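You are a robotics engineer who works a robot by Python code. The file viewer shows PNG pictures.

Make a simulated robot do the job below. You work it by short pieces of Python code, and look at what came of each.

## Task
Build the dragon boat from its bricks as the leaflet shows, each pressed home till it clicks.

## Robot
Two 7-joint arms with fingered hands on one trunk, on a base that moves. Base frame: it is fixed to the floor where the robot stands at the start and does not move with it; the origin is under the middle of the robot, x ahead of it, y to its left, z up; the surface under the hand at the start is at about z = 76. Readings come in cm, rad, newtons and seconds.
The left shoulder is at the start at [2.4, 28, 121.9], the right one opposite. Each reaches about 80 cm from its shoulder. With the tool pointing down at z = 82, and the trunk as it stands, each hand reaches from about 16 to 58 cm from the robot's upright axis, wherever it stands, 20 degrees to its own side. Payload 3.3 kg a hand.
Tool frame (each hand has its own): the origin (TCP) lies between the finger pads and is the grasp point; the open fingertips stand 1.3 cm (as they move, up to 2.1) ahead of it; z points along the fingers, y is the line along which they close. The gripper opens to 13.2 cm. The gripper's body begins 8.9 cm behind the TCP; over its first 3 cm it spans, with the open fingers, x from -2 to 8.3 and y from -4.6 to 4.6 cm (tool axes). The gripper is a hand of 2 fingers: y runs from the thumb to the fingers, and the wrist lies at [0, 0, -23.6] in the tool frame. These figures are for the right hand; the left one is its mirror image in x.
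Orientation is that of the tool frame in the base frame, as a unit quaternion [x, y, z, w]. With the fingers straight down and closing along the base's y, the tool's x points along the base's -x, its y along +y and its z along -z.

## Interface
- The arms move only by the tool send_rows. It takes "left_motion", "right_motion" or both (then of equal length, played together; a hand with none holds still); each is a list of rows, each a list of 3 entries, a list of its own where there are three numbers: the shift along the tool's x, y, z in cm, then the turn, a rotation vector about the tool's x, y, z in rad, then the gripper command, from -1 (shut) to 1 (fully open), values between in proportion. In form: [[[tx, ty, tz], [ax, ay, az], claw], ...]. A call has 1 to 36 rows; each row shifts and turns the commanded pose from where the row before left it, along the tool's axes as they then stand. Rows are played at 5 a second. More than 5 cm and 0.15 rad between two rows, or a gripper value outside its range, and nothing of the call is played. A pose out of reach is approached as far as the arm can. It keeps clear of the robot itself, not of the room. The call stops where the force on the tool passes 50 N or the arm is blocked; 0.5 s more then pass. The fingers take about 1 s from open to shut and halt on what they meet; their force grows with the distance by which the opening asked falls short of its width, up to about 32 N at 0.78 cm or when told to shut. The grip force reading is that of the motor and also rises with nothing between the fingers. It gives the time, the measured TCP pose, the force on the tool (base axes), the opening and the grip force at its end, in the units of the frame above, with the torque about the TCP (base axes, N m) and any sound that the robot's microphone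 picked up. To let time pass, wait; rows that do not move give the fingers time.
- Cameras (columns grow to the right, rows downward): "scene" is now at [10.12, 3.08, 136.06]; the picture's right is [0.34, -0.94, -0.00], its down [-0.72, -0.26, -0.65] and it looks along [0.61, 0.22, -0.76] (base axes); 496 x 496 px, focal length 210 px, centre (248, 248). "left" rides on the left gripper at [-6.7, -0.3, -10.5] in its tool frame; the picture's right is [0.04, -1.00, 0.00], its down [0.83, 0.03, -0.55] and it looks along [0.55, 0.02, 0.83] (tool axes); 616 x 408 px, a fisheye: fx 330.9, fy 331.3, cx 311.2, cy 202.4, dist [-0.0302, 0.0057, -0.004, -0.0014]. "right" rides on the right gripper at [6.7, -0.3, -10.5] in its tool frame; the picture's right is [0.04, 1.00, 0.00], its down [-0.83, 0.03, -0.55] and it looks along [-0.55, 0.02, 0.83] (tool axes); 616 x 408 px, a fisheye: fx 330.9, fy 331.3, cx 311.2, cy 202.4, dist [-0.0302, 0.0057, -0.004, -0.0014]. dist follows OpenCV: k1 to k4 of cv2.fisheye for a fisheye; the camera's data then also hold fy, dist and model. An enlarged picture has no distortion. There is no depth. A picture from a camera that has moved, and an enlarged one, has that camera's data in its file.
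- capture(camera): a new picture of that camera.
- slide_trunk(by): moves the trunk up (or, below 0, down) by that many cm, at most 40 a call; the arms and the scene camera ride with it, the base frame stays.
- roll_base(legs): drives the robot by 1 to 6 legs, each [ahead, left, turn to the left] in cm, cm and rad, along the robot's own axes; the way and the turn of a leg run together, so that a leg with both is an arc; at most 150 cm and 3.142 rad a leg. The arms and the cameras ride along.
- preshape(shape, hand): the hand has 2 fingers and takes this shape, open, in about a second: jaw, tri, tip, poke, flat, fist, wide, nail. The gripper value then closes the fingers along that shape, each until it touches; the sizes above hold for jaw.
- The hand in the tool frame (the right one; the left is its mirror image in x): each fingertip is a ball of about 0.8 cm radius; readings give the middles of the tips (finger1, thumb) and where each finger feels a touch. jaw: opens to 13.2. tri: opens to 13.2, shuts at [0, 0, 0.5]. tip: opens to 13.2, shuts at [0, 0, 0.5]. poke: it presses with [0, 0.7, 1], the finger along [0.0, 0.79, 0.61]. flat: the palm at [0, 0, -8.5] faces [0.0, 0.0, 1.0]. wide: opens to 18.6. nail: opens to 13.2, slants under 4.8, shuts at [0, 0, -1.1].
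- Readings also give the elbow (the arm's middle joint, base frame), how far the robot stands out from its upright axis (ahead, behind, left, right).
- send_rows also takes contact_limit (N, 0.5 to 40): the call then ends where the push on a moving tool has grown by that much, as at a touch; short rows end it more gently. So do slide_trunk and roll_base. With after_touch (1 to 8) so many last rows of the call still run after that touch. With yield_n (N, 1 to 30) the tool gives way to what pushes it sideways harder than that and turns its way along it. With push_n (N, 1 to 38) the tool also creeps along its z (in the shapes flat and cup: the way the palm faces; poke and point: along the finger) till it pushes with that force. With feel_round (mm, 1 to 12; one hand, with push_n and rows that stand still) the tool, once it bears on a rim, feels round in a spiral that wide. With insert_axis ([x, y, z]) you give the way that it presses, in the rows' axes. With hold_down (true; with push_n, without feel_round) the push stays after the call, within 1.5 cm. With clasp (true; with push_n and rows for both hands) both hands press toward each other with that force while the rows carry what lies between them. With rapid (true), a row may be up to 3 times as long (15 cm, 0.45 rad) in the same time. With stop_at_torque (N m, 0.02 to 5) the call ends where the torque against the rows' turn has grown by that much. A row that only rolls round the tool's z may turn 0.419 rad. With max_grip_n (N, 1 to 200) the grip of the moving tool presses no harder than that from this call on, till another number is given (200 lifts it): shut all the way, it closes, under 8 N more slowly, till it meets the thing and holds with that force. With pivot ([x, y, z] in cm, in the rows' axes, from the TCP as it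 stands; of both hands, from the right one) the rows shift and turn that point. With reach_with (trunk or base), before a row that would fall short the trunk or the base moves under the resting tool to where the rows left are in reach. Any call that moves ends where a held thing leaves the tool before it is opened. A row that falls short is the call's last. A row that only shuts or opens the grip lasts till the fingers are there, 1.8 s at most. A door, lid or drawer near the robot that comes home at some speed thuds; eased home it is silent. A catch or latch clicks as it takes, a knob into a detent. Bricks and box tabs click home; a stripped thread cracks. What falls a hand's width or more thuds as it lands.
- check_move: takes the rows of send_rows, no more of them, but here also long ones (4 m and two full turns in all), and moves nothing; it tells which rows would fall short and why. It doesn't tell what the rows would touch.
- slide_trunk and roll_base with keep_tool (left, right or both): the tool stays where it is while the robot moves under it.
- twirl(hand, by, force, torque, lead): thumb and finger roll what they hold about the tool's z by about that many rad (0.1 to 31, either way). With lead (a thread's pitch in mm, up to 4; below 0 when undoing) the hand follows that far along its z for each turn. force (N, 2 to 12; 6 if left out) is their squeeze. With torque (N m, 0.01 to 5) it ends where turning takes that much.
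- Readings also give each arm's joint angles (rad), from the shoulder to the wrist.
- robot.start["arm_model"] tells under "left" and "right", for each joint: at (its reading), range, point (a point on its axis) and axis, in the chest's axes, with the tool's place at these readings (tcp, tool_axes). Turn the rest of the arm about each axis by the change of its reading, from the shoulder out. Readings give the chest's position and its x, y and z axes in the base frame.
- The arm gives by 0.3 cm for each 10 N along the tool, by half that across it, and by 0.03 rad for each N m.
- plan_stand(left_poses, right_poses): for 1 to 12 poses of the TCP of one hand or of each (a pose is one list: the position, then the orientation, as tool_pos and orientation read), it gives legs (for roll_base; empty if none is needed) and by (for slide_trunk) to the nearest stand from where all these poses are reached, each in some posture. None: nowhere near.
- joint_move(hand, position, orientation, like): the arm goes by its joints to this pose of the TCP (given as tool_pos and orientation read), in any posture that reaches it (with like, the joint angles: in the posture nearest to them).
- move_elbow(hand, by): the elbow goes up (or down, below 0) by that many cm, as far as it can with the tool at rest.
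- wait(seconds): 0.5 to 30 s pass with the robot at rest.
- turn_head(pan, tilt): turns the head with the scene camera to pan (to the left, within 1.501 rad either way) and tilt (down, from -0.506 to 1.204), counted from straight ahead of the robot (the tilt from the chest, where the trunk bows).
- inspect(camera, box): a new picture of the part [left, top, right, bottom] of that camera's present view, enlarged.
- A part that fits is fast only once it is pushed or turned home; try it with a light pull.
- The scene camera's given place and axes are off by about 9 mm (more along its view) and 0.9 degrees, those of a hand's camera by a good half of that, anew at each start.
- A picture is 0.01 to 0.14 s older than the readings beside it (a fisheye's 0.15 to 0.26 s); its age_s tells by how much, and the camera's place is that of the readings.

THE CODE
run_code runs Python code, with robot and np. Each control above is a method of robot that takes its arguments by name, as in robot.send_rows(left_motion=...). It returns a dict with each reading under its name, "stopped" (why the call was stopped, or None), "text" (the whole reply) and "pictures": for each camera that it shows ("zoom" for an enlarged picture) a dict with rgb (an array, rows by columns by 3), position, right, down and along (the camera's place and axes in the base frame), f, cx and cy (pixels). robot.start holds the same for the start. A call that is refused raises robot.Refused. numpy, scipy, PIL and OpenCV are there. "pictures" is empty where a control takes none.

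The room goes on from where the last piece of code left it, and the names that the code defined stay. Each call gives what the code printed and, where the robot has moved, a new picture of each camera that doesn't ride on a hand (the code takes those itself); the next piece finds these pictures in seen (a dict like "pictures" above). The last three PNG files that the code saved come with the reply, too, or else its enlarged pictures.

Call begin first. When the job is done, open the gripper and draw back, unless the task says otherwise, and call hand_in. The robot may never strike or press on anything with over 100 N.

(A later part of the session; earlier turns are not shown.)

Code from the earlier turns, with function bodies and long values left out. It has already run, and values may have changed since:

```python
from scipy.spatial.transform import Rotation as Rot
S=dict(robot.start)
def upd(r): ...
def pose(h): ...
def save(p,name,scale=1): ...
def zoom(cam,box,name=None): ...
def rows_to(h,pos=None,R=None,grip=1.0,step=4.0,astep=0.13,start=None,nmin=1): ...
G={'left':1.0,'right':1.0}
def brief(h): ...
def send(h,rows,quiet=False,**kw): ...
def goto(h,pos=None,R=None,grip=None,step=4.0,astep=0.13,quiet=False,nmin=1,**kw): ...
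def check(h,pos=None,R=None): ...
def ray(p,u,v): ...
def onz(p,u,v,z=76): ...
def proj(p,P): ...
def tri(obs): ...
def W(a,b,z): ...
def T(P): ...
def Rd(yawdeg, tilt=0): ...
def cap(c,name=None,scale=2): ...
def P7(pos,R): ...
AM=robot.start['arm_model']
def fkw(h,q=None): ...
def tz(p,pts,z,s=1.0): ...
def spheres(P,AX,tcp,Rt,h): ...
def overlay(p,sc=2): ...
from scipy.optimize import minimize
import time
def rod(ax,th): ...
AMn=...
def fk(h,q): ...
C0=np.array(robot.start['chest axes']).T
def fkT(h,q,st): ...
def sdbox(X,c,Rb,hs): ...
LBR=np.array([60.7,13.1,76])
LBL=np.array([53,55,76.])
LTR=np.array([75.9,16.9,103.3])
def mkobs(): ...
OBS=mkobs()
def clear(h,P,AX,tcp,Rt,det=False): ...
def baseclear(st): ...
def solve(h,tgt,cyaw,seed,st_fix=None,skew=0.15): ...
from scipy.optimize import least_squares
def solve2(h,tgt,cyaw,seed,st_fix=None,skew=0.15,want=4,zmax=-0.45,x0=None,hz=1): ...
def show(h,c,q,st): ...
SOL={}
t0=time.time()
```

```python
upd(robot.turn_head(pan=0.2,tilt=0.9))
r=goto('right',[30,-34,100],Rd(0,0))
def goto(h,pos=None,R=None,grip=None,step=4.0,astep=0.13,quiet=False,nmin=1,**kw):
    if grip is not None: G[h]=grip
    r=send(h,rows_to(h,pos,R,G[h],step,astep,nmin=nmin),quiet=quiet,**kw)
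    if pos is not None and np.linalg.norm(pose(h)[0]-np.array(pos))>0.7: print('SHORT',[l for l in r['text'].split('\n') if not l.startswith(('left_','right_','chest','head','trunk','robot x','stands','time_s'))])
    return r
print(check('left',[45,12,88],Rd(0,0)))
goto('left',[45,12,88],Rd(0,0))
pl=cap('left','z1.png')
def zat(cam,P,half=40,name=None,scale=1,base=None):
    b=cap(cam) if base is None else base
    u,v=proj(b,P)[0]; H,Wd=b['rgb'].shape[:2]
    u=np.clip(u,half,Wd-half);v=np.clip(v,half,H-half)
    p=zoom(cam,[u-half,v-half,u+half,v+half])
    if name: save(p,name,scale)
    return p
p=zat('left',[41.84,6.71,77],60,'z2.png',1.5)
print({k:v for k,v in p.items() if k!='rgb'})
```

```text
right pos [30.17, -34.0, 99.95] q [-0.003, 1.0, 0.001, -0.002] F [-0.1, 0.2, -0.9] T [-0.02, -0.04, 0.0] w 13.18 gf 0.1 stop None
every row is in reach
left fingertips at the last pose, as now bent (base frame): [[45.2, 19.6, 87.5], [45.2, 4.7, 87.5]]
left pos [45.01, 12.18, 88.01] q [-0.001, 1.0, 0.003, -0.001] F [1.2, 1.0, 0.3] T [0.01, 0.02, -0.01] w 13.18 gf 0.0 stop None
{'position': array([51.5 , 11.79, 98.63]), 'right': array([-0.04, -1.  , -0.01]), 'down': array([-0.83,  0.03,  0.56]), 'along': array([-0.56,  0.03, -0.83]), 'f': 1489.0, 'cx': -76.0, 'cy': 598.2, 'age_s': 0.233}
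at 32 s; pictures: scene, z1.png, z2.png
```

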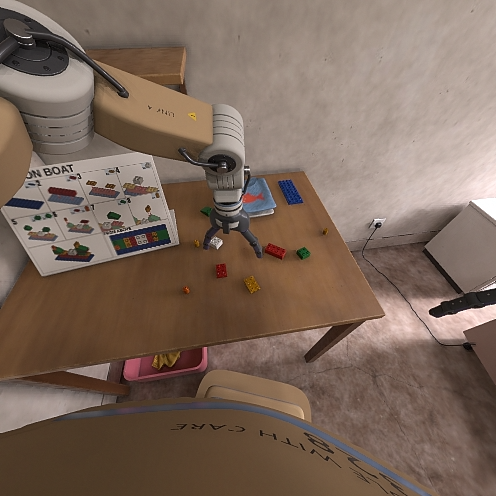

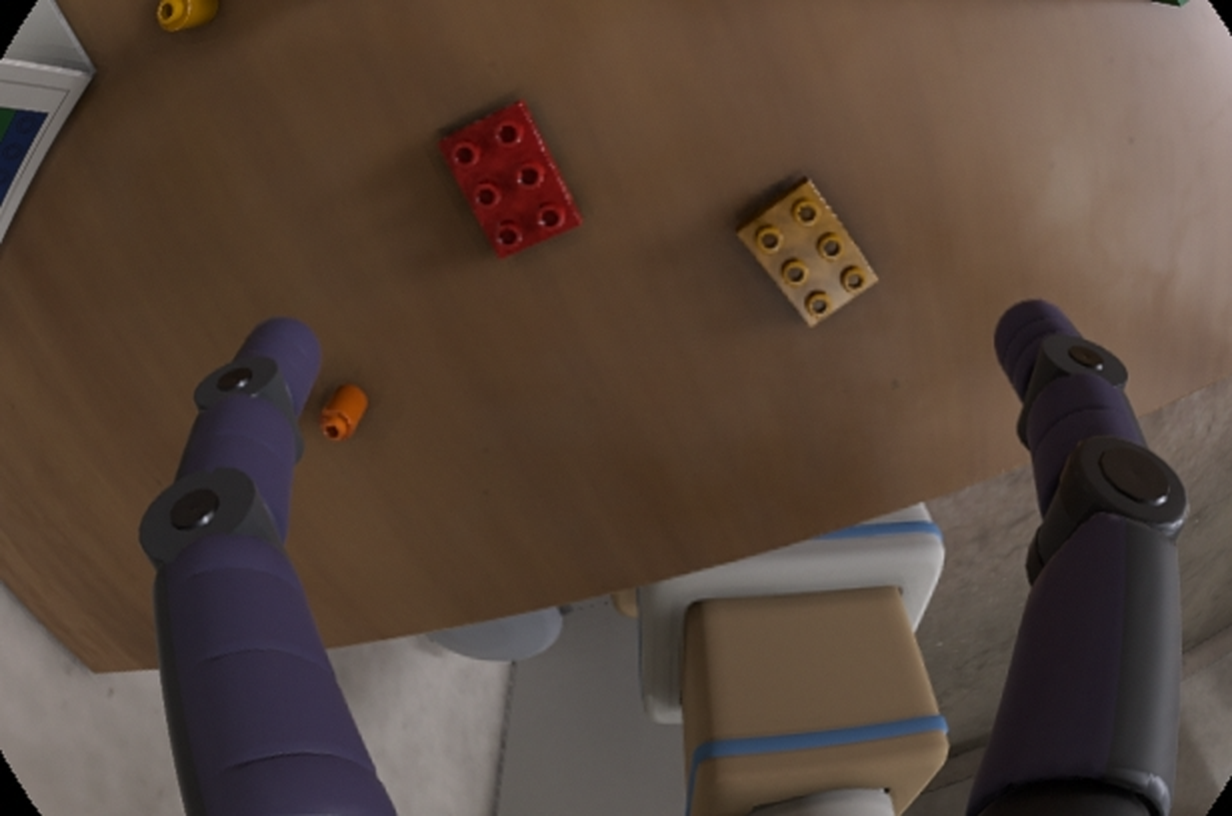

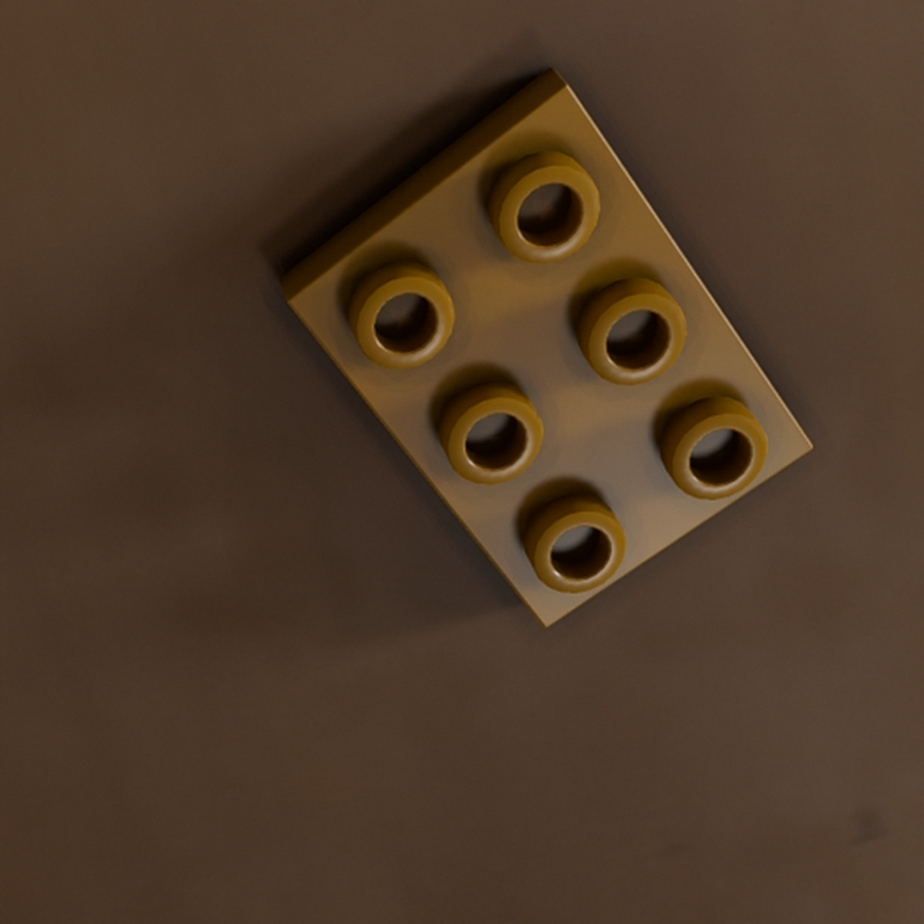

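```python
open('/workdir/runs/start0/vis.py','w').write('''
import numpy as np, cv2
from scipy.spatial.transform import Rotation as Rot
from scipy.ndimage import map_coordinates
from scipy.optimize import least_squares
DIM=dict(pitch=1.6,H=1.92,sh=0.36,ro=0.47,ri=0.29,gap=0.01,lip=0.4,rr=0.78)
KIND={'blue':(10,4,1/3,None),'b24':(4,2,1,None),'b22':(2,2,1,None),'p23':(3,2,1/3,None),'s22':(2,2,1,'s'),'s23':(3,2,1,'s'),'rnd':(1,1,1,'r')}
def body(kind,D=DIM):
    nx,ny,hf,sp=KIND[kind]; P=D['pitch']; H=D['H']*hf; hx=nx*P/2-D['gap']; hy=ny*P/2-D['gap']
    prof=[(-hx,0),(hx,0),(hx,H),(-hx,H)] if sp!='s' else [(-hx,0),(hx,0),(hx,D['lip']),(-nx*P/2+P,H),(-hx,H)]
    studs=[((i-(nx-1)/2)*P,(j-(ny-1)/2)*P) for i in range(1 if sp=='s' else nx) for j in range(ny)]
    pl=[(np.array([0,1.,0]),hy),(np.array([0,-1.,0]),hy)]
    for k in range(len(prof)):
        a=np.array(prof[k]);b=np.array(prof[(k+1)%len(prof)]);d=b-a;n=np.array([d[1],0,-d[0]]);n/=np.linalg.norm(n)
        pl.append((n,n[0]*a[0]+n[2]*a[1]))
    if sp=='r':
        pl=[(np.array([np.cos(t),np.sin(t),0]),D['rr']*0.97) for t in np.arange(12)*np.pi/6]+[(np.array([0,0,1.]),H),(np.array([0,0,-1.]),0)]
    return prof,hy,H,studs,pl
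def model(kind,D=DIM,eye=None):
    """points, tangents, tags (0 body edge,1 bottom edge,2 stud hole,3 stud rim)"""
    prof,hy,H,studs,pl=body(kind,D); X=[];Tn=[];tag=[]
    def seg(a,b,n,tg):
        a=np.array(a,float);b=np.array(b,float)
        for t in (np.arange(n)+0.5)/n*0.9+0.05: X.append(a+(b-a)*t);Tn.append((b-a)/np.linalg.norm(b-a));tag.append(tg)
    def circ(c,r,n,tg):
        for t in np.arange(n)*2*np.pi/n: X.append(np.array(c)+r*np.array([np.cos(t),np.sin(t),0]));Tn.append(np.array([-np.sin(t),np.cos(t),0]));tag.append(tg)
    nx,ny,hf,sp=KIND[kind]
    if sp=='r':
        circ((0,0,H),D['rr'],32,0);circ((0,0,0),D['rr'],32,1)
        if eye is not None:
            ph=np.arctan2(eye[1],eye[0]);dd=np.hypot(eye[0],eye[1]);al=np.arccos(min(D['rr']/dd,1))
            for s in (-1,1):
                c=D['rr']*np.array([np.cos(ph+s*al),np.sin(ph+s*al)]);seg((c[0],c[1],0),(c[0],c[1],H),14,0)
    else:
        p0=body(kind)[0]
        for k in range(len(prof)):
            a=prof[k];b=prof[(k+1)%len(prof)];L=np.hypot(*(np.array(p0[k])-p0[(k+1)%len(prof)]))
            for s in (-1,1): seg((a[0],s*hy,a[1]),(b[0],s*hy,b[1]),max(2,int(L*5)),1 if k==0 else 0)
            seg((a[0],-hy,a[1]),(a[0],hy,a[1]),ny*8,1 if k<2 else 0)
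    for x,y in studs:
        circ((x,y,H+D['sh']),D['ri'],12,2);circ((x,y,H+D['sh']-0.04),D['ro'],12,3)
    return np.array(X),np.array(Tn),np.array(tag)
def hidden(kind,X,eye,studs_too=True):
    """X, eye in the brick's own frame"""
    prof,hy,H,studs,pl=body(kind); d=eye-X; L=np.linalg.norm(d,axis=1); d=d/L[:,None]
    t0=np.zeros(len(X));t1=L.copy()
    for n,o in pl:
        num=(o-0.015)-X@n; den=d@n
        with np.errstate(divide='ignore',invalid='ignore'): t=num/den
        t1=np.where(den>1e-9,np.minimum(t1,t),t1);t0=np.where(den<-1e-9,np.maximum(t0,t),t0)
        t1=np.where((abs(den)<=1e-9)&(num<0),-1,t1)
    hid=t1>t0
    if studs_too:
        for z in (H+0.05,H+DIM['sh']/2,H+DIM['sh']-0.06):
            t=(z-X[:,2])/d[:,2]; Q=X[:,:2]+d[:,:2]*t[:,None]
            for s in studs: hid|=(t>0.05)&(np.hypot(*(Q-np.array(s)).T)<DIM['ro']+0.03)
    return hid
def Tm(R,t):
    M=np.eye(4);M[:3,:3]=R.as_matrix() if isinstance(R,Rot) else R;M[:3,3]=t;return M
def ap(M,X): return np.asarray(X)@M[:3,:3].T+M[:3,3]
def Tp(x,y,z,yaw): return Tm(Rot.from_euler('z',yaw),[x,y,z])
def T6(v): return Tm(Rot.from_rotvec(v[3:6]),v[:3])
def camT(p):
    R=np.stack([p['right'],p['down'],p['along']],1); U,_,V=np.linalg.svd(R); return Tm(U@V,p['position'])
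def pin(p,C,X):
    Y=(np.atleast_2d(X)-C[:3,3])@C[:3,:3]
    if p.get('model')=='fisheye':
        r=np.hypot(Y[:,0],Y[:,1]); th=np.arctan2(r,Y[:,2]);k=p['dist']
        td=th*(1+k[0]*th**2+k[1]*th**4+k[2]*th**6+k[3]*th**8)/np.maximum(r,1e-9)
        return np.stack([Y[:,0]*td*p['f']+p['cx']-0.5,Y[:,1]*td*p['fy']+p['cy']-0.5],1)
    return np.stack([Y[:,0]/Y[:,2]*p['f']+p['cx']-0.5,Y[:,1]/Y[:,2]*p['f']+p['cy']-0.5],1)
def grads(p,sig):
    key='_g%g'%sig
    if key not in p:
        im=np.sqrt(p['rgb'].astype(np.float32)+8)*16; im=cv2.GaussianBlur(im,(0,0),sig)
        p[key]=(cv2.Sobel(im,cv2.CV_32F,1,0,ksize=3)/8,cv2.Sobel(im,cv2.CV_32F,0,1,ksize=3)/8)
    return p[key]
def resp(p,U,N,sig):
    gx,gy=grads(p,sig); sh=U.shape[:-1]; u=U[...,0].reshape(-1,1).astype(np.float32);v=U[...,1].reshape(-1,1).astype(np.float32)
    out=[]
    for g in (gx,gy):
        out.append(np.concatenate([cv2.remap(g,u[i:i+30000],v[i:i+30000],cv2.INTER_LINEAR,borderValue=0) for i in range(0,len(u),30000)]).reshape(*sh,3))
    a=np.linalg.norm(out[0]*N[...,0:1]+out[1]*N[...,1:2],axis=-1); b=np.linalg.norm(-out[0]*N[...,1:2]+out[1]*N[...,0:1],axis=-1)
    return np.maximum(a-0.7*b,0)
def visible(p,C,parts,occ=(),caps=(),D=DIM):
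    """parts: list of (kind,M). gives world points, tangents, tags, part index, sample index"""
    XS=[];TS=[];G=[];I=[];J=[];eye=C[:3,3]
    for i,(k,M) in enumerate(parts):
        X,Tn,tag=model(k,D,ap(np.linalg.inv(M),eye)); Xw=ap(M,X); ok=np.ones(len(X),bool)
        for k2,M2 in list(parts)+list(occ):
            Mi=np.linalg.inv(M2); ok&=~hidden(k2,ap(Mi,Xw),ap(Mi,eye))
        for c,r in caps:
            d=Xw-eye;L=np.linalg.norm(d,axis=1);d/=L[:,None];t=d@(c-eye); ok&=~((t<L+0.3)&(np.linalg.norm(eye+d*t[:,None]-c,axis=1)<r))
        U=pin(p,C,Xw);Hh,Ww=p['rgb'].shape[:2]; ok&=(U[:,0]>4)&(U[:,0]<Ww-5)&(U[:,1]>4)&(U[:,1]<Hh-5)
        XS.append(Xw[ok]);TS.append(Tn[ok]@M[:3,:3].T);G.append(tag[ok]);I.append(np.full(ok.sum(),i));J.append(np.nonzero(ok)[0])
    return [np.concatenate(a) for a in (XS,TS,G,I,J)]
def UN(p,C,X,Tn):
    U=pin(p,C,X);d=pin(p,C,X+Tn*0.01)-U;d/=np.maximum(np.linalg.norm(d,axis=1),1e-9)[:,None];return U,np.stack([-d[:,1],d[:,0]],1)
def shift_search(p,C,X,Tn,rad,step=2,sig=2.0):
    U,N=UN(p,C,X,Tn); g=np.arange(-rad,rad+1,step); sh=np.stack(np.meshgrid(g,g),-1).reshape(-1,2)
    sc=np.concatenate([np.sqrt(resp(p,U[None]+sh[i:i+400,None],N[None],sig)).mean(1) for i in range(0,len(sh),400)])
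    return sh[sc.argmax()],sc.max()
def match(p,U,N,rad,sig=1.2,thr=1.0):
    s=np.arange(-rad,rad+0.01,0.5); r=resp(p,U[:,None]+s[None,:,None]*N[:,None],N[:,None],sig)
    pk=np.zeros_like(r,bool);pk[:,1:-1]=(r[:,1:-1]>=r[:,:-2])&(r[:,1:-1]>r[:,2:])
    sc=np.sqrt(r)*pk*np.exp(-0.5*(s/(rad*0.8))**2); k=np.clip(sc.argmax(1),1,len(s)-2); i=np.arange(len(U))
    a,b,c=r[i,k-1],r[i,k],r[i,k+1]; off=s[k]+0.5*np.clip(0.5*(a-c)/np.minimum(a-2*b+c,-1e-6),-1,1)
    w=np.where((b>thr)&pk[i,k],np.minimum(b/4,1),0)
    return U+off[:,None]*N,np.sqrt(w)
def draw(p,C,parts,occ=(),caps=(),sc=1.5,im=None,col=(0,255,255)):
    if im is None: im=cv2.resize(p['rgb'],None,fx=sc,fy=sc,interpolation=cv2.INTER_CUBIC); im=(255*(im/255.)**0.7).astype(np.uint8)
    X=visible(p,C,parts,occ,caps)[0]
    for u in (pin(p,C,X)+0.5)*sc-0.5: cv2.circle(im,(int(round(u[0]*8)),int(round(u[1]*8))),9,col,-1,cv2.LINE_AA,3)
    return im
''')
import importlib,sys
sys.path.insert(0,'/workdir/runs/start0')
import vis; importlib.reload(vis); from vis import *
print(repr(p['position']),p['right'].tolist(),p['f'],p['cx'])
pY=p
obj=np.array([[x,y,1.0] for x in (-1.6,0,1.6) for y in (-0.8,0.8)])
C=camT(pY)
pts=np.array([(405,322),(549,214),(496,440),(638,338),(581,552),(721,456)])/1.5
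Q=np.array([onz(pY,u,v,77.0) for u,v in pts]);print(Q, np.linalg.norm(Q[0]-Q[4])/2,np.linalg.norm(Q[0]-Q[1]))
d=Q[4]+Q[5]-Q[0]-Q[1]; MY=Tp(*Q.mean(0)[:2],76,np.arctan2(d[1],d[0]))
save(draw(pY,C,[('p23',MY)]),'z1.png')
```

```text
array([51.5 , 11.79, 98.63]) [-0.0389, -0.9992, -0.0057] 1489.0 -76.0
[[43.73  7.06 77.  ]
 [44.76  5.77 77.  ]
 [42.46  6.02 77.  ]
 [43.48  4.73 77.  ]
 [41.17  4.99 77.  ]
 [42.2   3.7  77.  ]] 1.6499502585929386 1.6475991162919763
at 32 s; pictures: z1.png
```

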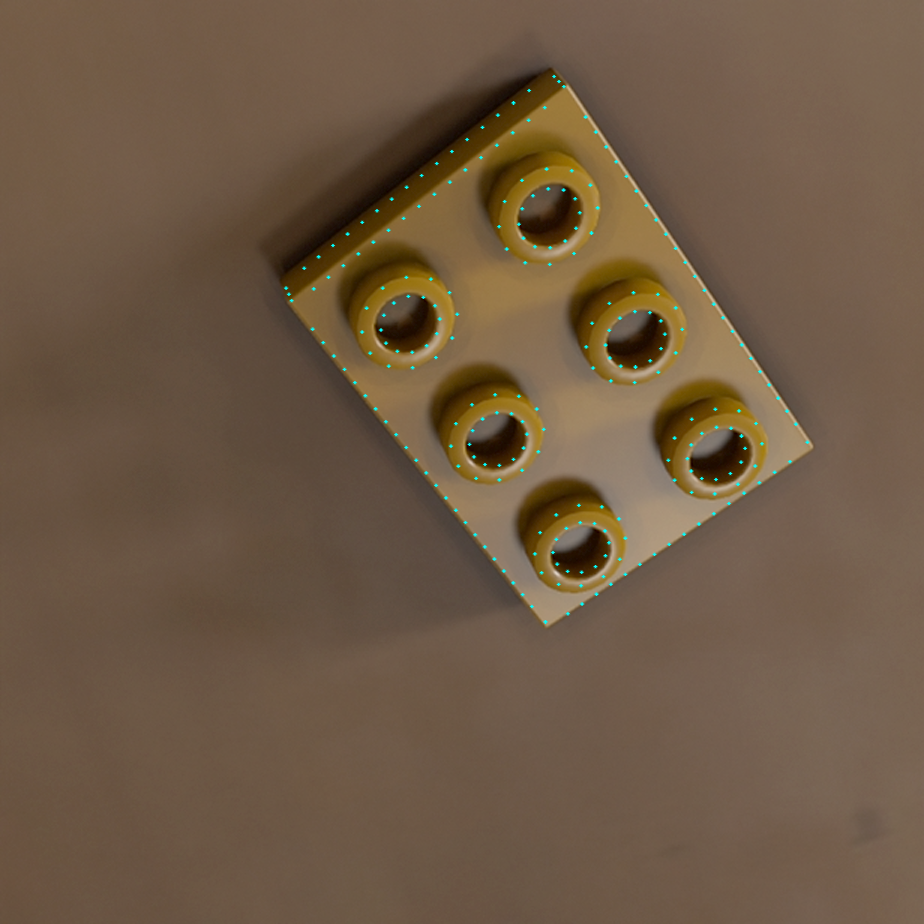

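```python
PARTS0={'yp1':('p23',[42.4,5.9,76.6]),'rp':('p23',[45.3,16.8,76.6]),'r1':('b24',[55.8,0.6,77.5]),'wh':('b22',[55.3,21.8,77.5]),'g22':('b22',[56.8,-9,77.5])}
def finger_caps(h):
    p,R=pose(h); out=[]
    for ft in S[h+'_fingertips']:
        ft=np.array(ft,float); sg=np.sign(ft[1]); b=np.array([0,sg*3.0,-9.0]); m=ft+np.array([0,sg*0.3,-2.6])
        for t in np.linspace(0,1,6): out.append((p+R.apply(ft*(1-t)+m*t),0.88+0.15*t))
        for t in np.linspace(0.15,1,7): out.append((p+R.apply(m*(1-t)+b*t),1.3))
    return out
def shot(h,P,rad,base=None,margin=30):
    b=cap(h) if base is None else base
    u,v=proj(b,P)[0]
    if not(margin<u<616-margin and margin<v<408-margin): return None
    half=float(np.clip(331*rad/np.linalg.norm(np.array(P)-b['position']),52,200))
    p=zat(h,P,int(half),base=b); p['tool']=Tm(pose(h)[1],pose(h)[0]); p['caps']=finger_caps(h); p['hand']=h
    return p
def lookpose(h,P,yaw,tilt,dist,off=0):
    R=Rd(yaw,tilt); sg=1 if h=='right' else -1
    ax=np.array([-sg*np.sin(np.radians(33.5-off)),0,np.cos(np.radians(33.5-off))])
    return np.array(P)-R.apply(np.array([sg*6.7,-0.3,-10.5])+ax*dist),R
views=[(0,0,27,15),(-45,0,27,15),(40,10,25,10),(0,25,24,10),(90,0,27,15),(135,0,27,15),(180,0,26,15),(180,15,24,10)]
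for v in views:
    pos,R=lookpose('left',[48,6,76.5],*v); print(v,pos,check('left',pos,R).split('\n')[0][:200])
```

```text
(0, 0, 27, 15) [49.87  6.3  91.6 ] left hand would fall short: row 2 (row 2: the arm would meet the robot's body; short by 1.0 cm and 0.0 rad; the last pose is in reach with the trunk moved by 10.0 cm; with reach_with the robot looks f
(-45, 0, 27, 15) [49.53  4.89 91.6 ] left hand would fall short: row 5, 6 (row 5: the arm would meet the robot's body; short by 0.5 cm and 0.035 rad; no clear posture reaches the last pose from here; it does with the base 10.0 cm ahead a
(40, 10, 25, 10) [48.62  6.91 89.31] every row is in reach
(0, 25, 24, 10) [45.74  6.3  88.14] every row is in reach
(90, 0, 27, 15) [47.7   7.87 91.6 ] every row is in reach
(135, 0, 27, 15) [46.47  7.11 91.6 ] every row is in reach
(180, 0, 26, 15) [46.45  5.7  90.66] every row is in reach
(180, 15, 24, 10) [48.21  5.7  88.36] left hand would fall short: row 7, 8, 9, 10, 11, 12, 13, 14, 15, 16, 17, 18, 19, 20, 21 (row 7: the arm would meet the robot's body; short by 0.1 cm and 0.052 rad; no clear posture reaches the last po
at 32 s; pictures: scene
```

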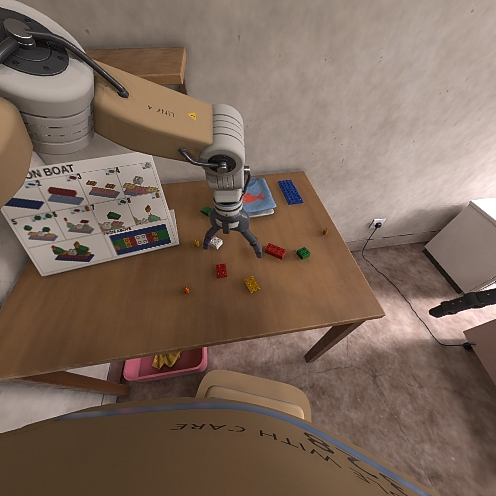

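```python
CAL={'left':[],'right':[]}
def calview(h,names):
    b=cap(h); n=[]
    for nm in names:
        k,P=PARTS0[nm]; p=shot(h,P,4.5 if k=='b24' else 3.8,b)
        if p is not None: p['name']=nm;p['view']=len(set(q['view'] for q in CAL[h]))if not n else CAL[h][-1]['view']; CAL[h].append(p); n.append(nm)
    return n
views=[(0,0,26,15),(-45,0,26,15),(0,25,24,10),(45,12,24,10),(90,0,26,15),(135,0,24,15),(180,0,26,15),(180,12,24,10),(200,0,22,10)]
for v in views:
    pos,R=lookpose('left',[45,13,76.5],*v)
    goto('left',pos,R,quiet=True); print(v,pose('left')[0],S['left_joint angles'],calview('left',['yp1','rp','r1','wh']))
```

```text
(0, 0, 26, 15) [46.48 13.26 90.67] [1.894, 0.017, -2.239, 1.244, -1.014, 0.485, -1.876] ['yp1', 'rp']
(-45, 0, 26, 15) [46.64 12.06 90.57] [1.908, -0.038, -2.306, 1.227, -0.944, 0.532, -2.615] ['yp1', 'rp', 'wh']
(0, 25, 24, 10) [42.58 13.3  88.46] [1.834, 0.15, -2.128, 1.93, -1.075, -0.379, -1.4] ['yp1', 'rp']
(45, 12, 24, 10) [45.01 13.57 88.1 ] [1.775, 0.005, -2.061, 1.374, -1.241, 0.101, -0.99] ['yp1', 'rp', 'r1']
(90, 0, 26, 15) [44.78 14.69 90.77] [1.775, 0.152, -1.972, 1.325, -1.244, 0.258, -0.389] ['yp1', 'rp', 'r1']
(135, 0, 24, 15) [44.12 13.32 88.51] [1.698, 0.105, -1.948, 1.271, -1.258, 0.208, 0.391] ['yp1', 'rp', 'r1', 'wh']
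(180, 0, 26, 15) [43.47 12.9  90.91] [1.791, 0.122, -1.955, 1.372, -1.25, 0.262, 1.253] ['yp1', 'rp', 'r1', 'wh']
(180, 12, 24, 10) [44.63 12.49 88.26] [1.686, -0.173, -2.255, 0.712, -1.292, 0.744, 0.887] ['yp1', 'rp', 'r1', 'wh']
(200, 0, 22, 10) [43.13 12.22 86.24] [1.642, 0.098, -1.93, 1.295, -1.239, 0.145, 1.559] ['yp1', 'rp', 'r1', 'wh']
at 48 s; pictures: scene, 127_zoom.png, 128_zoom.png, 129_zoom.png
```

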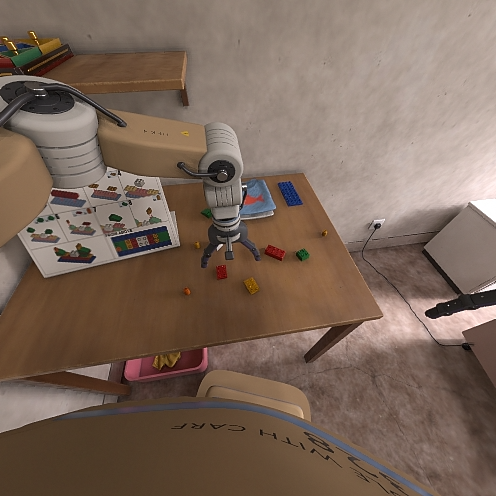

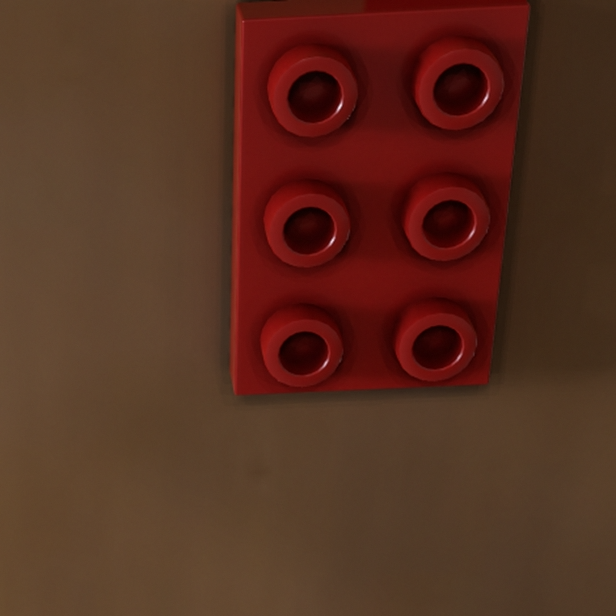

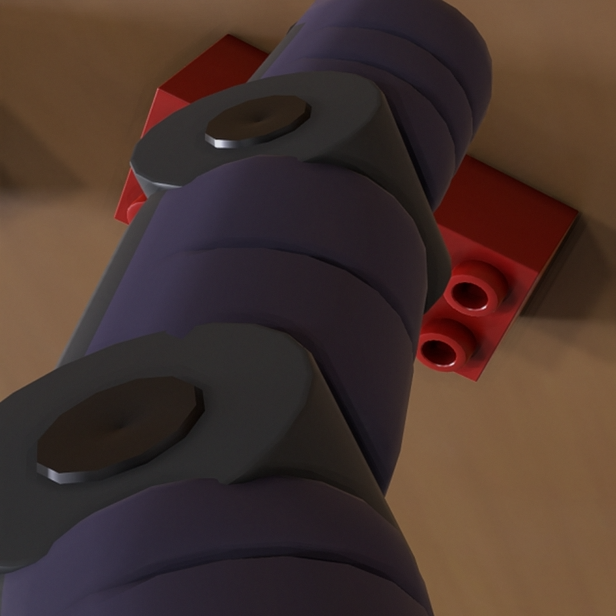

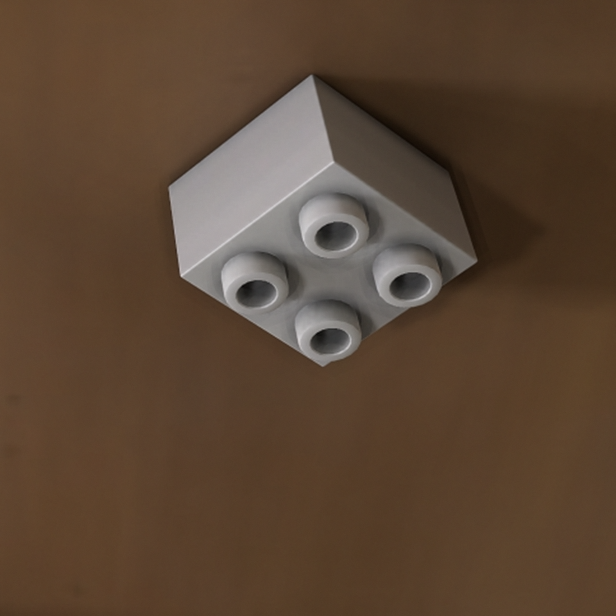

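```python
DC={'left':np.eye(4),'right':np.eye(4),'scene':np.eye(4)}
def Cof(p): return camT(p)@DC[p.get('hand','scene')]
def planept(p,C,u,z):
    d=C[:3,:3]@np.array([(u[0]+0.5-p['cx'])/p['f'],(u[1]+0.5-p['cy'])/p['f'],1]); return C[:3,3]+d*(z-C[2,3])/d[2]
def coarse(p,kind,xy,z,yaws,rad=1.5,occ=()):
    C=Cof(p);best=(-1,None); H=body(kind)[2]+0.3
    c=np.array([xy[0],xy[1],z+H]); pxcm=p['f']/((c-C[:3,3])@C[:3,2]); st=max(2,int(pxcm*0.08))
    for yaw in yaws:
        X,Tn,*_=visible(p,C,[(kind,Tp(xy[0],xy[1],z,yaw))],occ,p.get('caps',()))
        if len(X)<25: continue
        k=max(1,len(X)//110)
        sh,sc=shift_search(p,C,X[::k],Tn[::k],int(rad*pxcm),st,sig=max(1.5,st*0.7))
        if sc>best[0]:
            q=planept(p,C,pin(p,C,c)[0]+sh,z+H); best=(sc,Tp(q[0],q[1],z,yaw))
    return best
def refine(ims,fun,x0,rads=(8,5,3,2.5),prior=None,fs=0.6,tags=(0,1,2,3),dimfun=None):
    """fun(x,p)->(C,parts,occ)"""
    x=np.array(x0,float)
    for rad in rads:
        data=[]; D0=DIM if dimfun is None else dimfun(x)
        for p in ims:
            C,parts,occ=fun(x,p); X,Tn,tg,I,J=visible(p,C,parts,occ,p.get('caps',()),D0)
            if len(X)<5: continue
            U,N=UN(p,C,X,Tn); Um,w=match(p,U,N,rad); w=w*np.isin(tg,tags)*np.where(tg==1,0.6,1)*np.where(tg==3,0.6,1)
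            L=np.zeros_like(X);eyes=[]
            for i,(k,M) in enumerate(parts): Mi=np.linalg.inv(M);L[I==i]=ap(Mi,X[I==i]);eyes.append(ap(Mi,C[:3,3]))
            data.append((p,L,I,J,Um,N,w,eyes))
        def res(x,split=False):
            out=[];cache={}
            for p,L,I,J,Um,N,w,eyes in data:
                C,parts,occ=fun(x,p); X=np.zeros_like(L)
                for i,(k,M) in enumerate(parts):
                    if dimfun is None: X[I==i]=ap(M,L[I==i])
                    else:
                        if k not in cache: cache[k]=model(k,dimfun(x))[0]
                        X[I==i]=ap(M,cache[k][J[I==i]])
                out.append(((pin(p,C,X)-Um)*N).sum(1)*w)
            if split: return out
            if prior is not None: out.append(prior(x))
            return np.concatenate(out)
        r=least_squares(res,x,loss='cauchy',f_scale=max(fs,rad/4),max_nfev=15,x_scale='jac'); x=r.x
    st=[(round(float(np.median(np.abs(o[d[6]>0]/d[6][d[6]>0]))),2) if (d[6]>0).any() else 9,int((d[6]>0).sum()),len(o)) for o,d in zip(res(x,True),data)]
    return x,st
def yawof(M): return np.arctan2(M[1,0],M[0,0])
t0=time.time()
YAW={}
for p in CAL['left']:
    k,P=PARTS0[p['name']]
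    yaws=np.radians(np.arange(0,90 if k=='b22' else 180,5)) if p['name'] not in YAW else [YAW[p['name']]]
    sc,M=coarse(p,k,P,76.3,yaws)
    if M is None: p['M']=None; continue
    x,st=refine([p],lambda x,p:(Cof(p),[(k,Tp(*x))],()),[*M[:3,3],yawof(M)],rads=(12,8,5,3))
    p['M']=Tp(*x);p['st']=st[0]; 
    if st[0][0]<0.9 and st[0][1]>80: YAW.setdefault(p['name'],x[3])
    print(p['view'],p['name'],round(float(sc),2),x[:3],np.degrees(x[3]).round(1),st)
print(time.time()-t0)
```

```text
0 yp1 2.16 [42.8   5.19 76.79] 38.6 [(0.55, 231, 246)]
0 rp 1.93 [45.84 15.59 76.71] 20.8 [(0.62, 267, 270)]
1 yp1 1.87 [41.88  4.59 76.82] 38.5 [(0.52, 259, 270)]
1 rp 1.79 [44.92 14.94 76.84] 20.6 [(0.66, 260, 264)]
1 wh 2.35 [55.19 19.66 76.65] 67.3 [(0.37, 181, 196)]
2 yp1 1.89 [42.62  5.09 77.28] 40.0 [(0.65, 261, 270)]
2 rp 1.73 [45.36 15.53 77.27] 22.3 [(0.45, 270, 270)]
3 yp1 2.04 [42.84  5.92 76.69] 39.3 [(0.55, 206, 270)]
3 rp 1.9 [45.87 16.5  77.1 ] 21.5 [(0.31, 245, 248)]
3 r1 1.46 [55.48  2.58 77.07] 162.4 [(0.78, 159, 298)]
4 yp1 2.03 [42.7   7.   76.92] 39.2 [(0.75, 255, 270)]
4 rp 2.01 [45.57 17.36 76.79] 21.6 [(0.49, 248, 252)]
4 r1 1.35 [54.59 -0.27 76.38] 162.9 [(0.88, 131, 360)]
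5 yp1 1.83 [41.59  7.44 76.75] 39.0 [(0.71, 263, 270)]
5 rp 1.71 [44.5  17.83 76.83] 21.3 [(0.89, 268, 270)]
5 r1 1.27 [56.06 -0.03 76.88] 162.2 [(0.72, 154, 354)]
5 wh 2.18 [54.8  22.63 76.78] 68.0 [(0.46, 205, 216)]
6 yp1 0.93 [40.92  7.33 76.47] 39.1 [(0.78, 147, 253)]
6 rp 1.27 [44.94 18.07 76.85] 21.3 [(0.34, 160, 270)]
6 r1 1.13 [55.02 -0.36 76.75] 162.5 [(0.83, 167, 356)]
6 wh 2.21 [53.77 22.35 76.67] 67.9 [(0.48, 205, 216)]
7 yp1 1.12 [40.96  6.47 75.42] 38.2 [(0.9, 156, 270)]
7 rp 1.43 [43.68 17.27 77.14] 20.6 [(0.63, 255, 256)]
7 r1 1.21 [55.99  2.33 77.1 ] 161.8 [(0.39, 173, 356)]
7 wh 2.2 [54.05 22.   76.92] 67.2 [(0.45, 203, 216)]
8 yp1 1.09 [41.39  7.33 76.64] 38.4 [(0.7, 141, 265)]
8 rp 1.3 [43.54 16.98 76.61] 20.5 [(0.66, 205, 270)]
8 r1 1.67 [55.46  1.86 77.  ] 161.0 [(0.7, 103, 117)]
8 wh 1.99 [53.52 21.43 76.94] 67.0 [(0.43, 201, 214)]
30.388312101364136
at 48 s; pictures: none, as the robot has not moved
```

```python
def handeye(h,good,names,dims=True):
    ims=[p for p in CAL[h] if p.get('M') is not None and good(p)]
    ix={n:i for i,n in enumerate(names)}; ims=[p for p in ims if p['name'] in ix]
    D0=DC[h].copy()
    def Mof(x,n): i=7+3*ix[n]; return Tp(x[i],x[i+1],x[6],x[i+2])
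    x0=np.r_[np.zeros(6),76.3,np.concatenate([[*np.median([p['M'][:2,3] for p in ims if p['name']==n],0),np.median([yawof(p['M']) for p in ims if p['name']==n])] for n in names])]
    K=np.array([[a,b,c] for a in (-1.6,1.6) for b in (-1.6,1.6) for c in (0,1.5)])
    def res(x): return np.concatenate([(pin(p,camT(p)@D0@T6(x[:6]),ap(Mof(x,p['name']),K))-pin(p,camT(p)@D0,ap(p['M'],K))).ravel()/p['f']*22 for p in ims])
    r=least_squares(res,x0,loss='soft_l1',f_scale=0.1); x=r.x
    print('stage1',x[:3],np.degrees(x[3:6]),x[6],'rms cm',np.sqrt(np.mean(res(x)**2)).round(3))
    return ims,x,Mof,D0
ims,x,Mof,D0=handeye('left',lambda p:p['st'][1]>0.75*p['st'][2] and p['st'][1]>150,['yp1','rp','wh'])
print(x[7:].reshape(-1,3))
n0=len(x); nv=9
def dimfun(x): d=dict(DIM); d.update(H=x[n0],sh=x[n0+1],ro=x[n0+2],ri=x[n0+3],gap=x[n0+4]); return d
def fun(x,p):
    v=x[n0+5+6*p['view']:n0+11+6*p['view']]; Tl=p['tool']
    return Tl@T6(v)@np.linalg.inv(Tl)@camT(p)@D0@T6(x[:6]),[(PARTS0[p['name']][0],Mof(x,p['name']))],()
x1=np.r_[x,1.92,0.36,0.47,0.29,0.01,np.zeros(6*nv)]
prior=lambda x:(x[n0+5:].reshape(-1,6)/np.array([0.03]*3+[0.002]*3)).ravel()*0.8
t0=time.time()
x1,st=refine(ims,fun,x1,rads=(10,5,3),prior=prior,dimfun=dimfun)
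np.set_printoptions(precision=3)
print(x1[:3],np.degrees(x1[3:6]),x1[6],x1[7:n0],x1[n0:n0+5]); print(x1[n0+5:].reshape(-1,6)*[1,1,1,57,57,57]);print(st,time.time()-t0)
```

```text
stage1 [-0.86  0.47  1.18] [-0.39  0.43 -1.18] 76.2106212208006 rms cm 0.08
[[41.9   5.95  0.7 ]
 [44.6  16.39  0.39]
 [54.73 21.35  1.2 ]]
[-0.909  0.505  1.462] [-0.107  0.993 -2.672] 75.97241628020879 [41.996  5.941  0.722 44.49  16.381  0.412 54.467 21.529  1.226] [1.884 0.416 0.467 0.293 0.025]
[[-0.007 -0.055  0.051 -0.004  0.266 -0.067]
 [ 0.128  0.009 -0.009  0.173 -0.139 -0.032]
 [-0.002  0.     0.003  0.008  0.463  1.357]
 [ 0.018  0.003  0.073  0.096  0.06   0.714]
 [ 0.297  0.    -0.174 -0.031 -1.503  0.53 ]
 [-0.063 -0.007 -0.057 -0.046  0.011  0.596]
 [-0.005  0.109  0.015  0.002 -0.061  0.019]
 [-0.007 -0.043  0.001 -0.506  0.284  0.054]
 [ 0.01   0.041 -0.02  -0.02  -0.064 -0.166]]
[(0.44, 234, 238), (0.48, 259, 261), (0.42, 238, 238), (0.5, 240, 242), (0.27, 102, 112), (0.79, 174, 261), (0.46, 221, 222), (0.3, 259, 261), (0.36, 222, 222), (0.92, 201, 261), (0.86, 162, 222), (0.43, 261, 261), (0.36, 219, 222), (0.3, 123, 127), (1.01, 61, 127), (0.46, 227, 227), (0.3, 122, 127), (0.36, 245, 245), (0.34, 122, 127)] 36.02305579185486
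at 48 s; pictures: none, as the robot has not moved
```

```python
seenv=set()
for p in CAL['left']:
    if p['view'] in seenv: continue
    seenv.add(p['view']); E=np.linalg.inv(p['tool'])@camT(p); print(p['view'],E[:3,3],np.degrees(Rot.from_matrix(E[:3,:3]).as_rotvec()),p['age_s'])
def refine(ims,fun,x0,rads=(8,5,3,2.5),prior=None,fs=0.6,tags=(0,1,2,3),dimfun=None,its=4):
    x=np.array(x0,float)
    for rad in rads:
        data=[]; D0=DIM if dimfun is None else dimfun(x)
        for p in ims:
            C,parts,occ=fun(x,p); X,Tn,tg,I,J=visible(p,C,parts,occ,p.get('caps',()),D0)
            if len(X)<5: continue
            U,N=UN(p,C,X,Tn); Um,w=match(p,U,N,rad); w=w*np.isin(tg,tags)*np.where(tg==1,0.6,1)*np.where(tg==3,0.6,1)
            L=np.zeros_like(X)
            for i,(k,M) in enumerate(parts): L[I==i]=ap(np.linalg.inv(M),X[I==i])
            data.append((p,L,I,J,Um,N,w))
        if not data: return x,[(9,0,0)]
        def res(x,split=False):
            out=[];cache={}
            for p,L,I,J,Um,N,w in data:
                C,parts,occ=fun(x,p); X=np.zeros_like(L)
                for i,(k,M) in enumerate(parts):
                    if dimfun is None or KIND[k][3]=='r': X[I==i]=ap(M,L[I==i])
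                    else:
                        if k not in cache: cache[k]=model(k,dimfun(x))[0]
                        X[I==i]=ap(M,cache[k][J[I==i]])
                out.append(((pin(p,C,X)-Um)*N).sum(1))
            return out if split else np.concatenate(out)
        wa=np.concatenate([d[6] for d in data]); pr=(lambda x:np.zeros(0)) if prior is None else prior
        r0=res(x);p0=pr(x);E=np.eye(len(x))*1e-5
        Jm=np.stack([(res(x+e)-r0)/1e-5 for e in E],1);Jp=np.stack([(pr(x+e)-p0)/1e-5 for e in E],1)
        dx=np.zeros(len(x))
        for it in range(12):
            f=max(fs,rad/(2+it)); rr=r0+Jm@dx; ww=wa/np.sqrt(1+(rr/f)**2)
            Aa=np.vstack([Jm*ww[:,None],Jp,np.eye(len(x))*1e-2]);bb=np.r_[r0*ww,p0,np.zeros(len(x))]
            dx=-np.linalg.lstsq(Aa,bb,rcond=None)[0]
        x=x+dx
    st=[(round(float(np.median(np.abs(o[d[6]>0]))),2) if (d[6]>0).any() else 9,int((d[6]>0).sum()),len(o)) for o,d in zip(res(x,True),data)]
    return x,st
# init the per-view terms from the per-picture fits, then refine on edges
def joint(h,ims,x,Mof,D0,sp=0.04,sr=0.002,dims=True):
    n0=len(x); nv=max(p['view'] for p in ims)+1
    def dimfun(x): d=dict(DIM); d.update(H=x[n0],sh=x[n0+1],ro=x[n0+2],ri=x[n0+3],gap=x[n0+4]); return d
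    def fun(x,p):
        v=x[n0+5+6*p['view']:n0+11+6*p['view']]; Tl=p['tool']
        return Tl@T6(v)@np.linalg.inv(Tl)@camT(p)@D0@T6(x[:6]),[(PARTS0[p['name']][0],Mof(x,p['name']))],()
    d0=np.array([DIM[k] for k in ('H','sh','ro','ri','gap')]); x1=np.r_[x,d0,np.zeros(6*nv)]
    prior=lambda x:np.r_[(x[n0+5:].reshape(-1,6)/np.array([sp]*3+[sr]*3)).ravel()*3,(x[n0:n0+5]-d0)*(1 if dims else 1e4)]
    x1,st=refine(ims,fun,x1,rads=(14,8,5,3),prior=prior,dimfun=dimfun)
    print(x1[:3],np.degrees(x1[3:6]),x1[6],x1[7:n0],x1[n0:n0+5]); print(x1[n0+5:].reshape(-1,6)*[1,1,1,57,57,57]);print(st)
    return x1,fun
x1,fun=joint('left',ims,x,Mof,D0)
```

```text
0 [ -6.651  -0.301 -10.556] [-26.701  25.728 -84.843] 0.214
1 [ -6.618  -0.263 -10.548] [-26.883  25.673 -84.907] 0.228
2 [ -6.557  -0.318 -10.559] [-26.644  25.741 -84.962] 0.208
3 [ -6.614  -0.226 -10.557] [-26.82   25.575 -84.909] 0.222
4 [ -6.475  -0.202 -10.407] [-26.572  25.611 -84.658] 0.219
5 [ -6.616  -0.239 -10.616] [-26.53   25.737 -84.97 ] 0.216
6 [ -6.719  -0.135 -10.464] [-26.612  25.626 -84.964] 0.213
7 [ -6.685  -0.256 -10.606] [-26.624  25.631 -84.912] 0.227
8 [ -6.838  -0.247 -10.625] [-26.683  25.63  -84.851] 0.207
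[-0.975  0.549  1.336] [-0.201  1.17  -2.83 ] 76.13492496148663 [42.09   5.901  0.731 44.479 16.367  0.419 54.445 21.572  1.23 ] [1.876 0.417 0.467 0.293 0.027]
[[ 0.024 -0.068  0.012  0.025  0.026 -0.324]
 [ 0.035 -0.028 -0.02   0.029  0.106 -0.195]
 [-0.013  0.04  -0.012  0.002 -0.004  0.13 ]
 [ 0.004 -0.011  0.049  0.071 -0.055  0.295]
 [-0.092 -0.006 -0.008  0.003 -0.132 -0.014]
 [-0.     0.001 -0.043  0.062 -0.004  0.289]
 [ 0.     0.014  0.006 -0.033 -0.009  0.022]
 [ 0.026  0.035  0.013 -0.107  0.047 -0.074]
 [ 0.015  0.022  0.003 -0.051  0.023 -0.13 ]]
[(0.58, 234, 238), (0.51, 259, 261), (0.52, 260, 261), (0.64, 238, 242), (0.24, 99, 112), (1.41, 162, 261), (1.16, 195, 222), (0.43, 259, 261), (0.44, 222, 222), (0.81, 181, 261), (1.12, 219, 245), (0.44, 261, 261), (0.86, 230, 238), (0.69, 121, 127), (1.62, 73, 127), (0.73, 249, 251), (0.51, 121, 127), (0.45, 238, 245), (0.56, 121, 127)]
at 48 s; pictures: none, as the robot has not moved
```

```python
def mosaic(ims,n=2):
    while len(ims)%n: ims.append(np.zeros_like(ims[0]))
    return np.vstack([np.hstack(ims[i:i+n]) for i in range(0,len(ims),n)])
out=[]
for i in (5,6,10,14):
    p=ims[i]; C,parts,_=fun(x1,p); out.append(draw(p,C,parts,caps=p['caps'],sc=1.0)); print(p['view'],p['name'],p['f'],p['cx'],p['cy'])
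save(mosaic(out),'z1.png')
for p in CAL['left'][:10]: print(p['view'],p['position'],p['along'])
for i in range(3):
    r=upd(robot.wait(seconds=0.5)); print(r['left_tool_pos'],r['left_orientation'],cap('left')['position'])
```

```text
2 yp1 1693.8 -241.6 482.2
2 rp 1788.3 591.4 688.5
4 rp 1563.2 280.9 1023.7
6 wh 1695.9 -257.8 189.2
0 [ 53.11  12.98 101.24] [-0.552  0.02  -0.834]
0 [ 53.11  12.98 101.24] [-0.552  0.02  -0.834]
1 [ 51.09   7.18 101.13] [-0.372  0.411 -0.833]
1 [ 51.09   7.18 101.13] [-0.372  0.411 -0.833]
1 [ 51.09   7.18 101.13] [-0.372  0.411 -0.833]
2 [ 44.07  12.99 100.8 ] [-0.15   0.02  -0.989]
2 [ 44.07  12.99 100.8 ] [-0.15   0.02  -0.989]
3 [48.2  16.43 99.8 ] [-0.278 -0.243 -0.929]
3 [48.2  16.43 99.8 ] [-0.278 -0.243 -0.929]
3 [48.2  16.43 99.8 ] [-0.278 -0.243 -0.929]
[43.14, 12.19, 86.22] [0.985, 0.172, -0.001, 0.001] [36.64 10.13 96.86]
[43.15, 12.19, 86.22] [0.985, 0.172, -0.001, 0.001] [36.64 10.12 96.86]
[43.15, 12.19, 86.22] [0.985, 0.172, -0.001, 0.001] [36.64 10.13 96.86]
at 49 s; pictures: scene, z1.png
```

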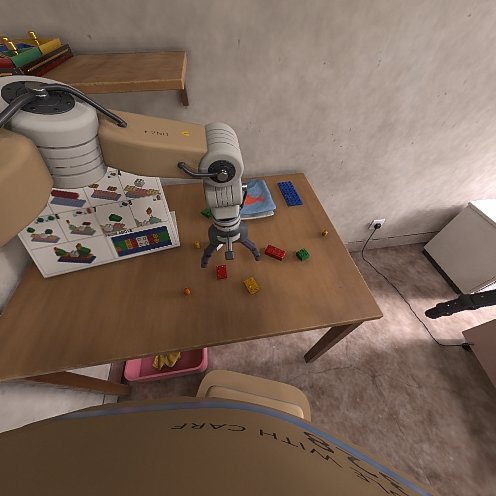

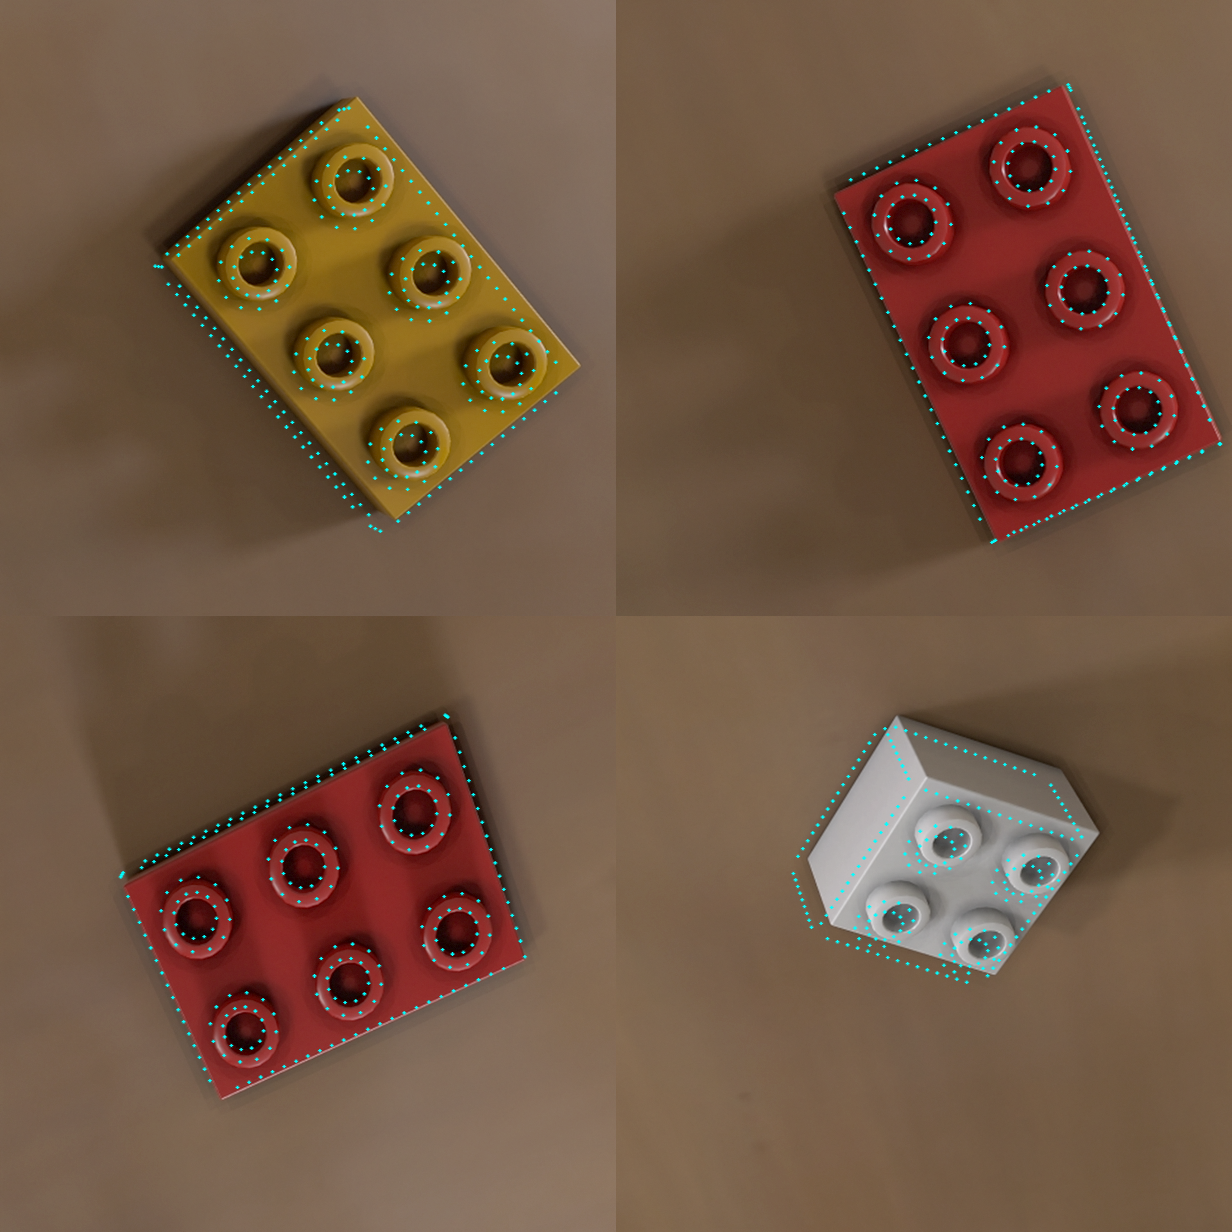

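```python
CALold=CAL['left']; CAL['left']=[]
DC['left']=T6(x[:6]); DIM['sh']=0.41; DIM['gap']=0.02
def settle(): upd(robot.wait(seconds=0.5))
PARTS0.update({'yp1':('p23',[41.9,5.95,76.8]),'rp':('p23',[44.6,16.4,76.8]),'wh':('b22',[54.7,21.35,77.4]),'r1':('b24',[55.3,0.6,77.4])})
def dummy(): save(np.zeros((8,8,3),np.uint8),'z0.png')
V=[([44,11,85],180,0),([38,19,87],180,0),([48,19,88],180,0),([36,8,86],180,0),([42,13,97],180,0),([44,14,85],180,-15),([44,14,87],120,0),([42,12,85],60,10),([48,17,86],0,0),([45,9,84],0,0),([42,13,86],0,25),([48,14,86],-45,0)]
for pos,yaw,tilt in V:
    goto('left',pos,Rd(yaw,tilt),quiet=True); a=pose('left')[0]; settle(); print(pose('left')[0],pose('left')[0]-a,calview('left',['yp1','rp','wh','r1']))
dummy()
```

```text
[44.   10.99 84.9 ] [-0.01  0.01  0.01] ['yp1', 'rp', 'wh', 'r1']
[37.92 18.97 87.22] [0.15 0.13 0.05] ['yp1', 'rp', 'wh', 'r1']
[47.96 18.73 87.91] [ 0.   -0.04  0.  ] ['yp1', 'rp', 'wh', 'r1']
[35.99  8.18 86.16] [-0.05  0.02 -0.02] ['yp1', 'rp', 'wh', 'r1']
[41.92 13.01 96.79] [-0.02 -0.03 -0.02] ['yp1', 'rp', 'wh', 'r1']
[44.11 13.96 84.98] [-0.02 -0.01 -0.01] ['yp1', 'rp', 'wh', 'r1']
[44.13 14.03 86.97] [ 0.   -0.01  0.02] ['yp1', 'rp', 'wh', 'r1']
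[41.82 12.05 84.93] [ 0.02 -0.02 -0.03] ['yp1', 'rp', 'r1']
[48.03 16.98 86.02] [0.   0.01 0.  ] ['yp1', 'rp']
[45.    9.04 83.66] [ 0.   -0.02  0.02] ['yp1', 'rp']
[41.99 12.8  86.14] [ 0.    0.05 -0.01] ['yp1', 'rp']
[48.02 14.18 86.15] [0.   0.04 0.  ] ['yp1', 'rp', 'wh']
at 75 s; pictures: scene, z0.png
```

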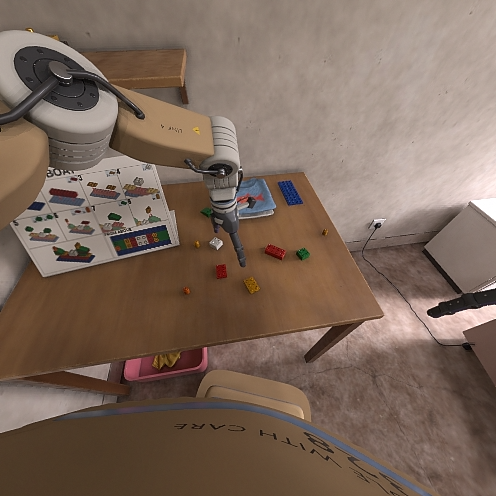

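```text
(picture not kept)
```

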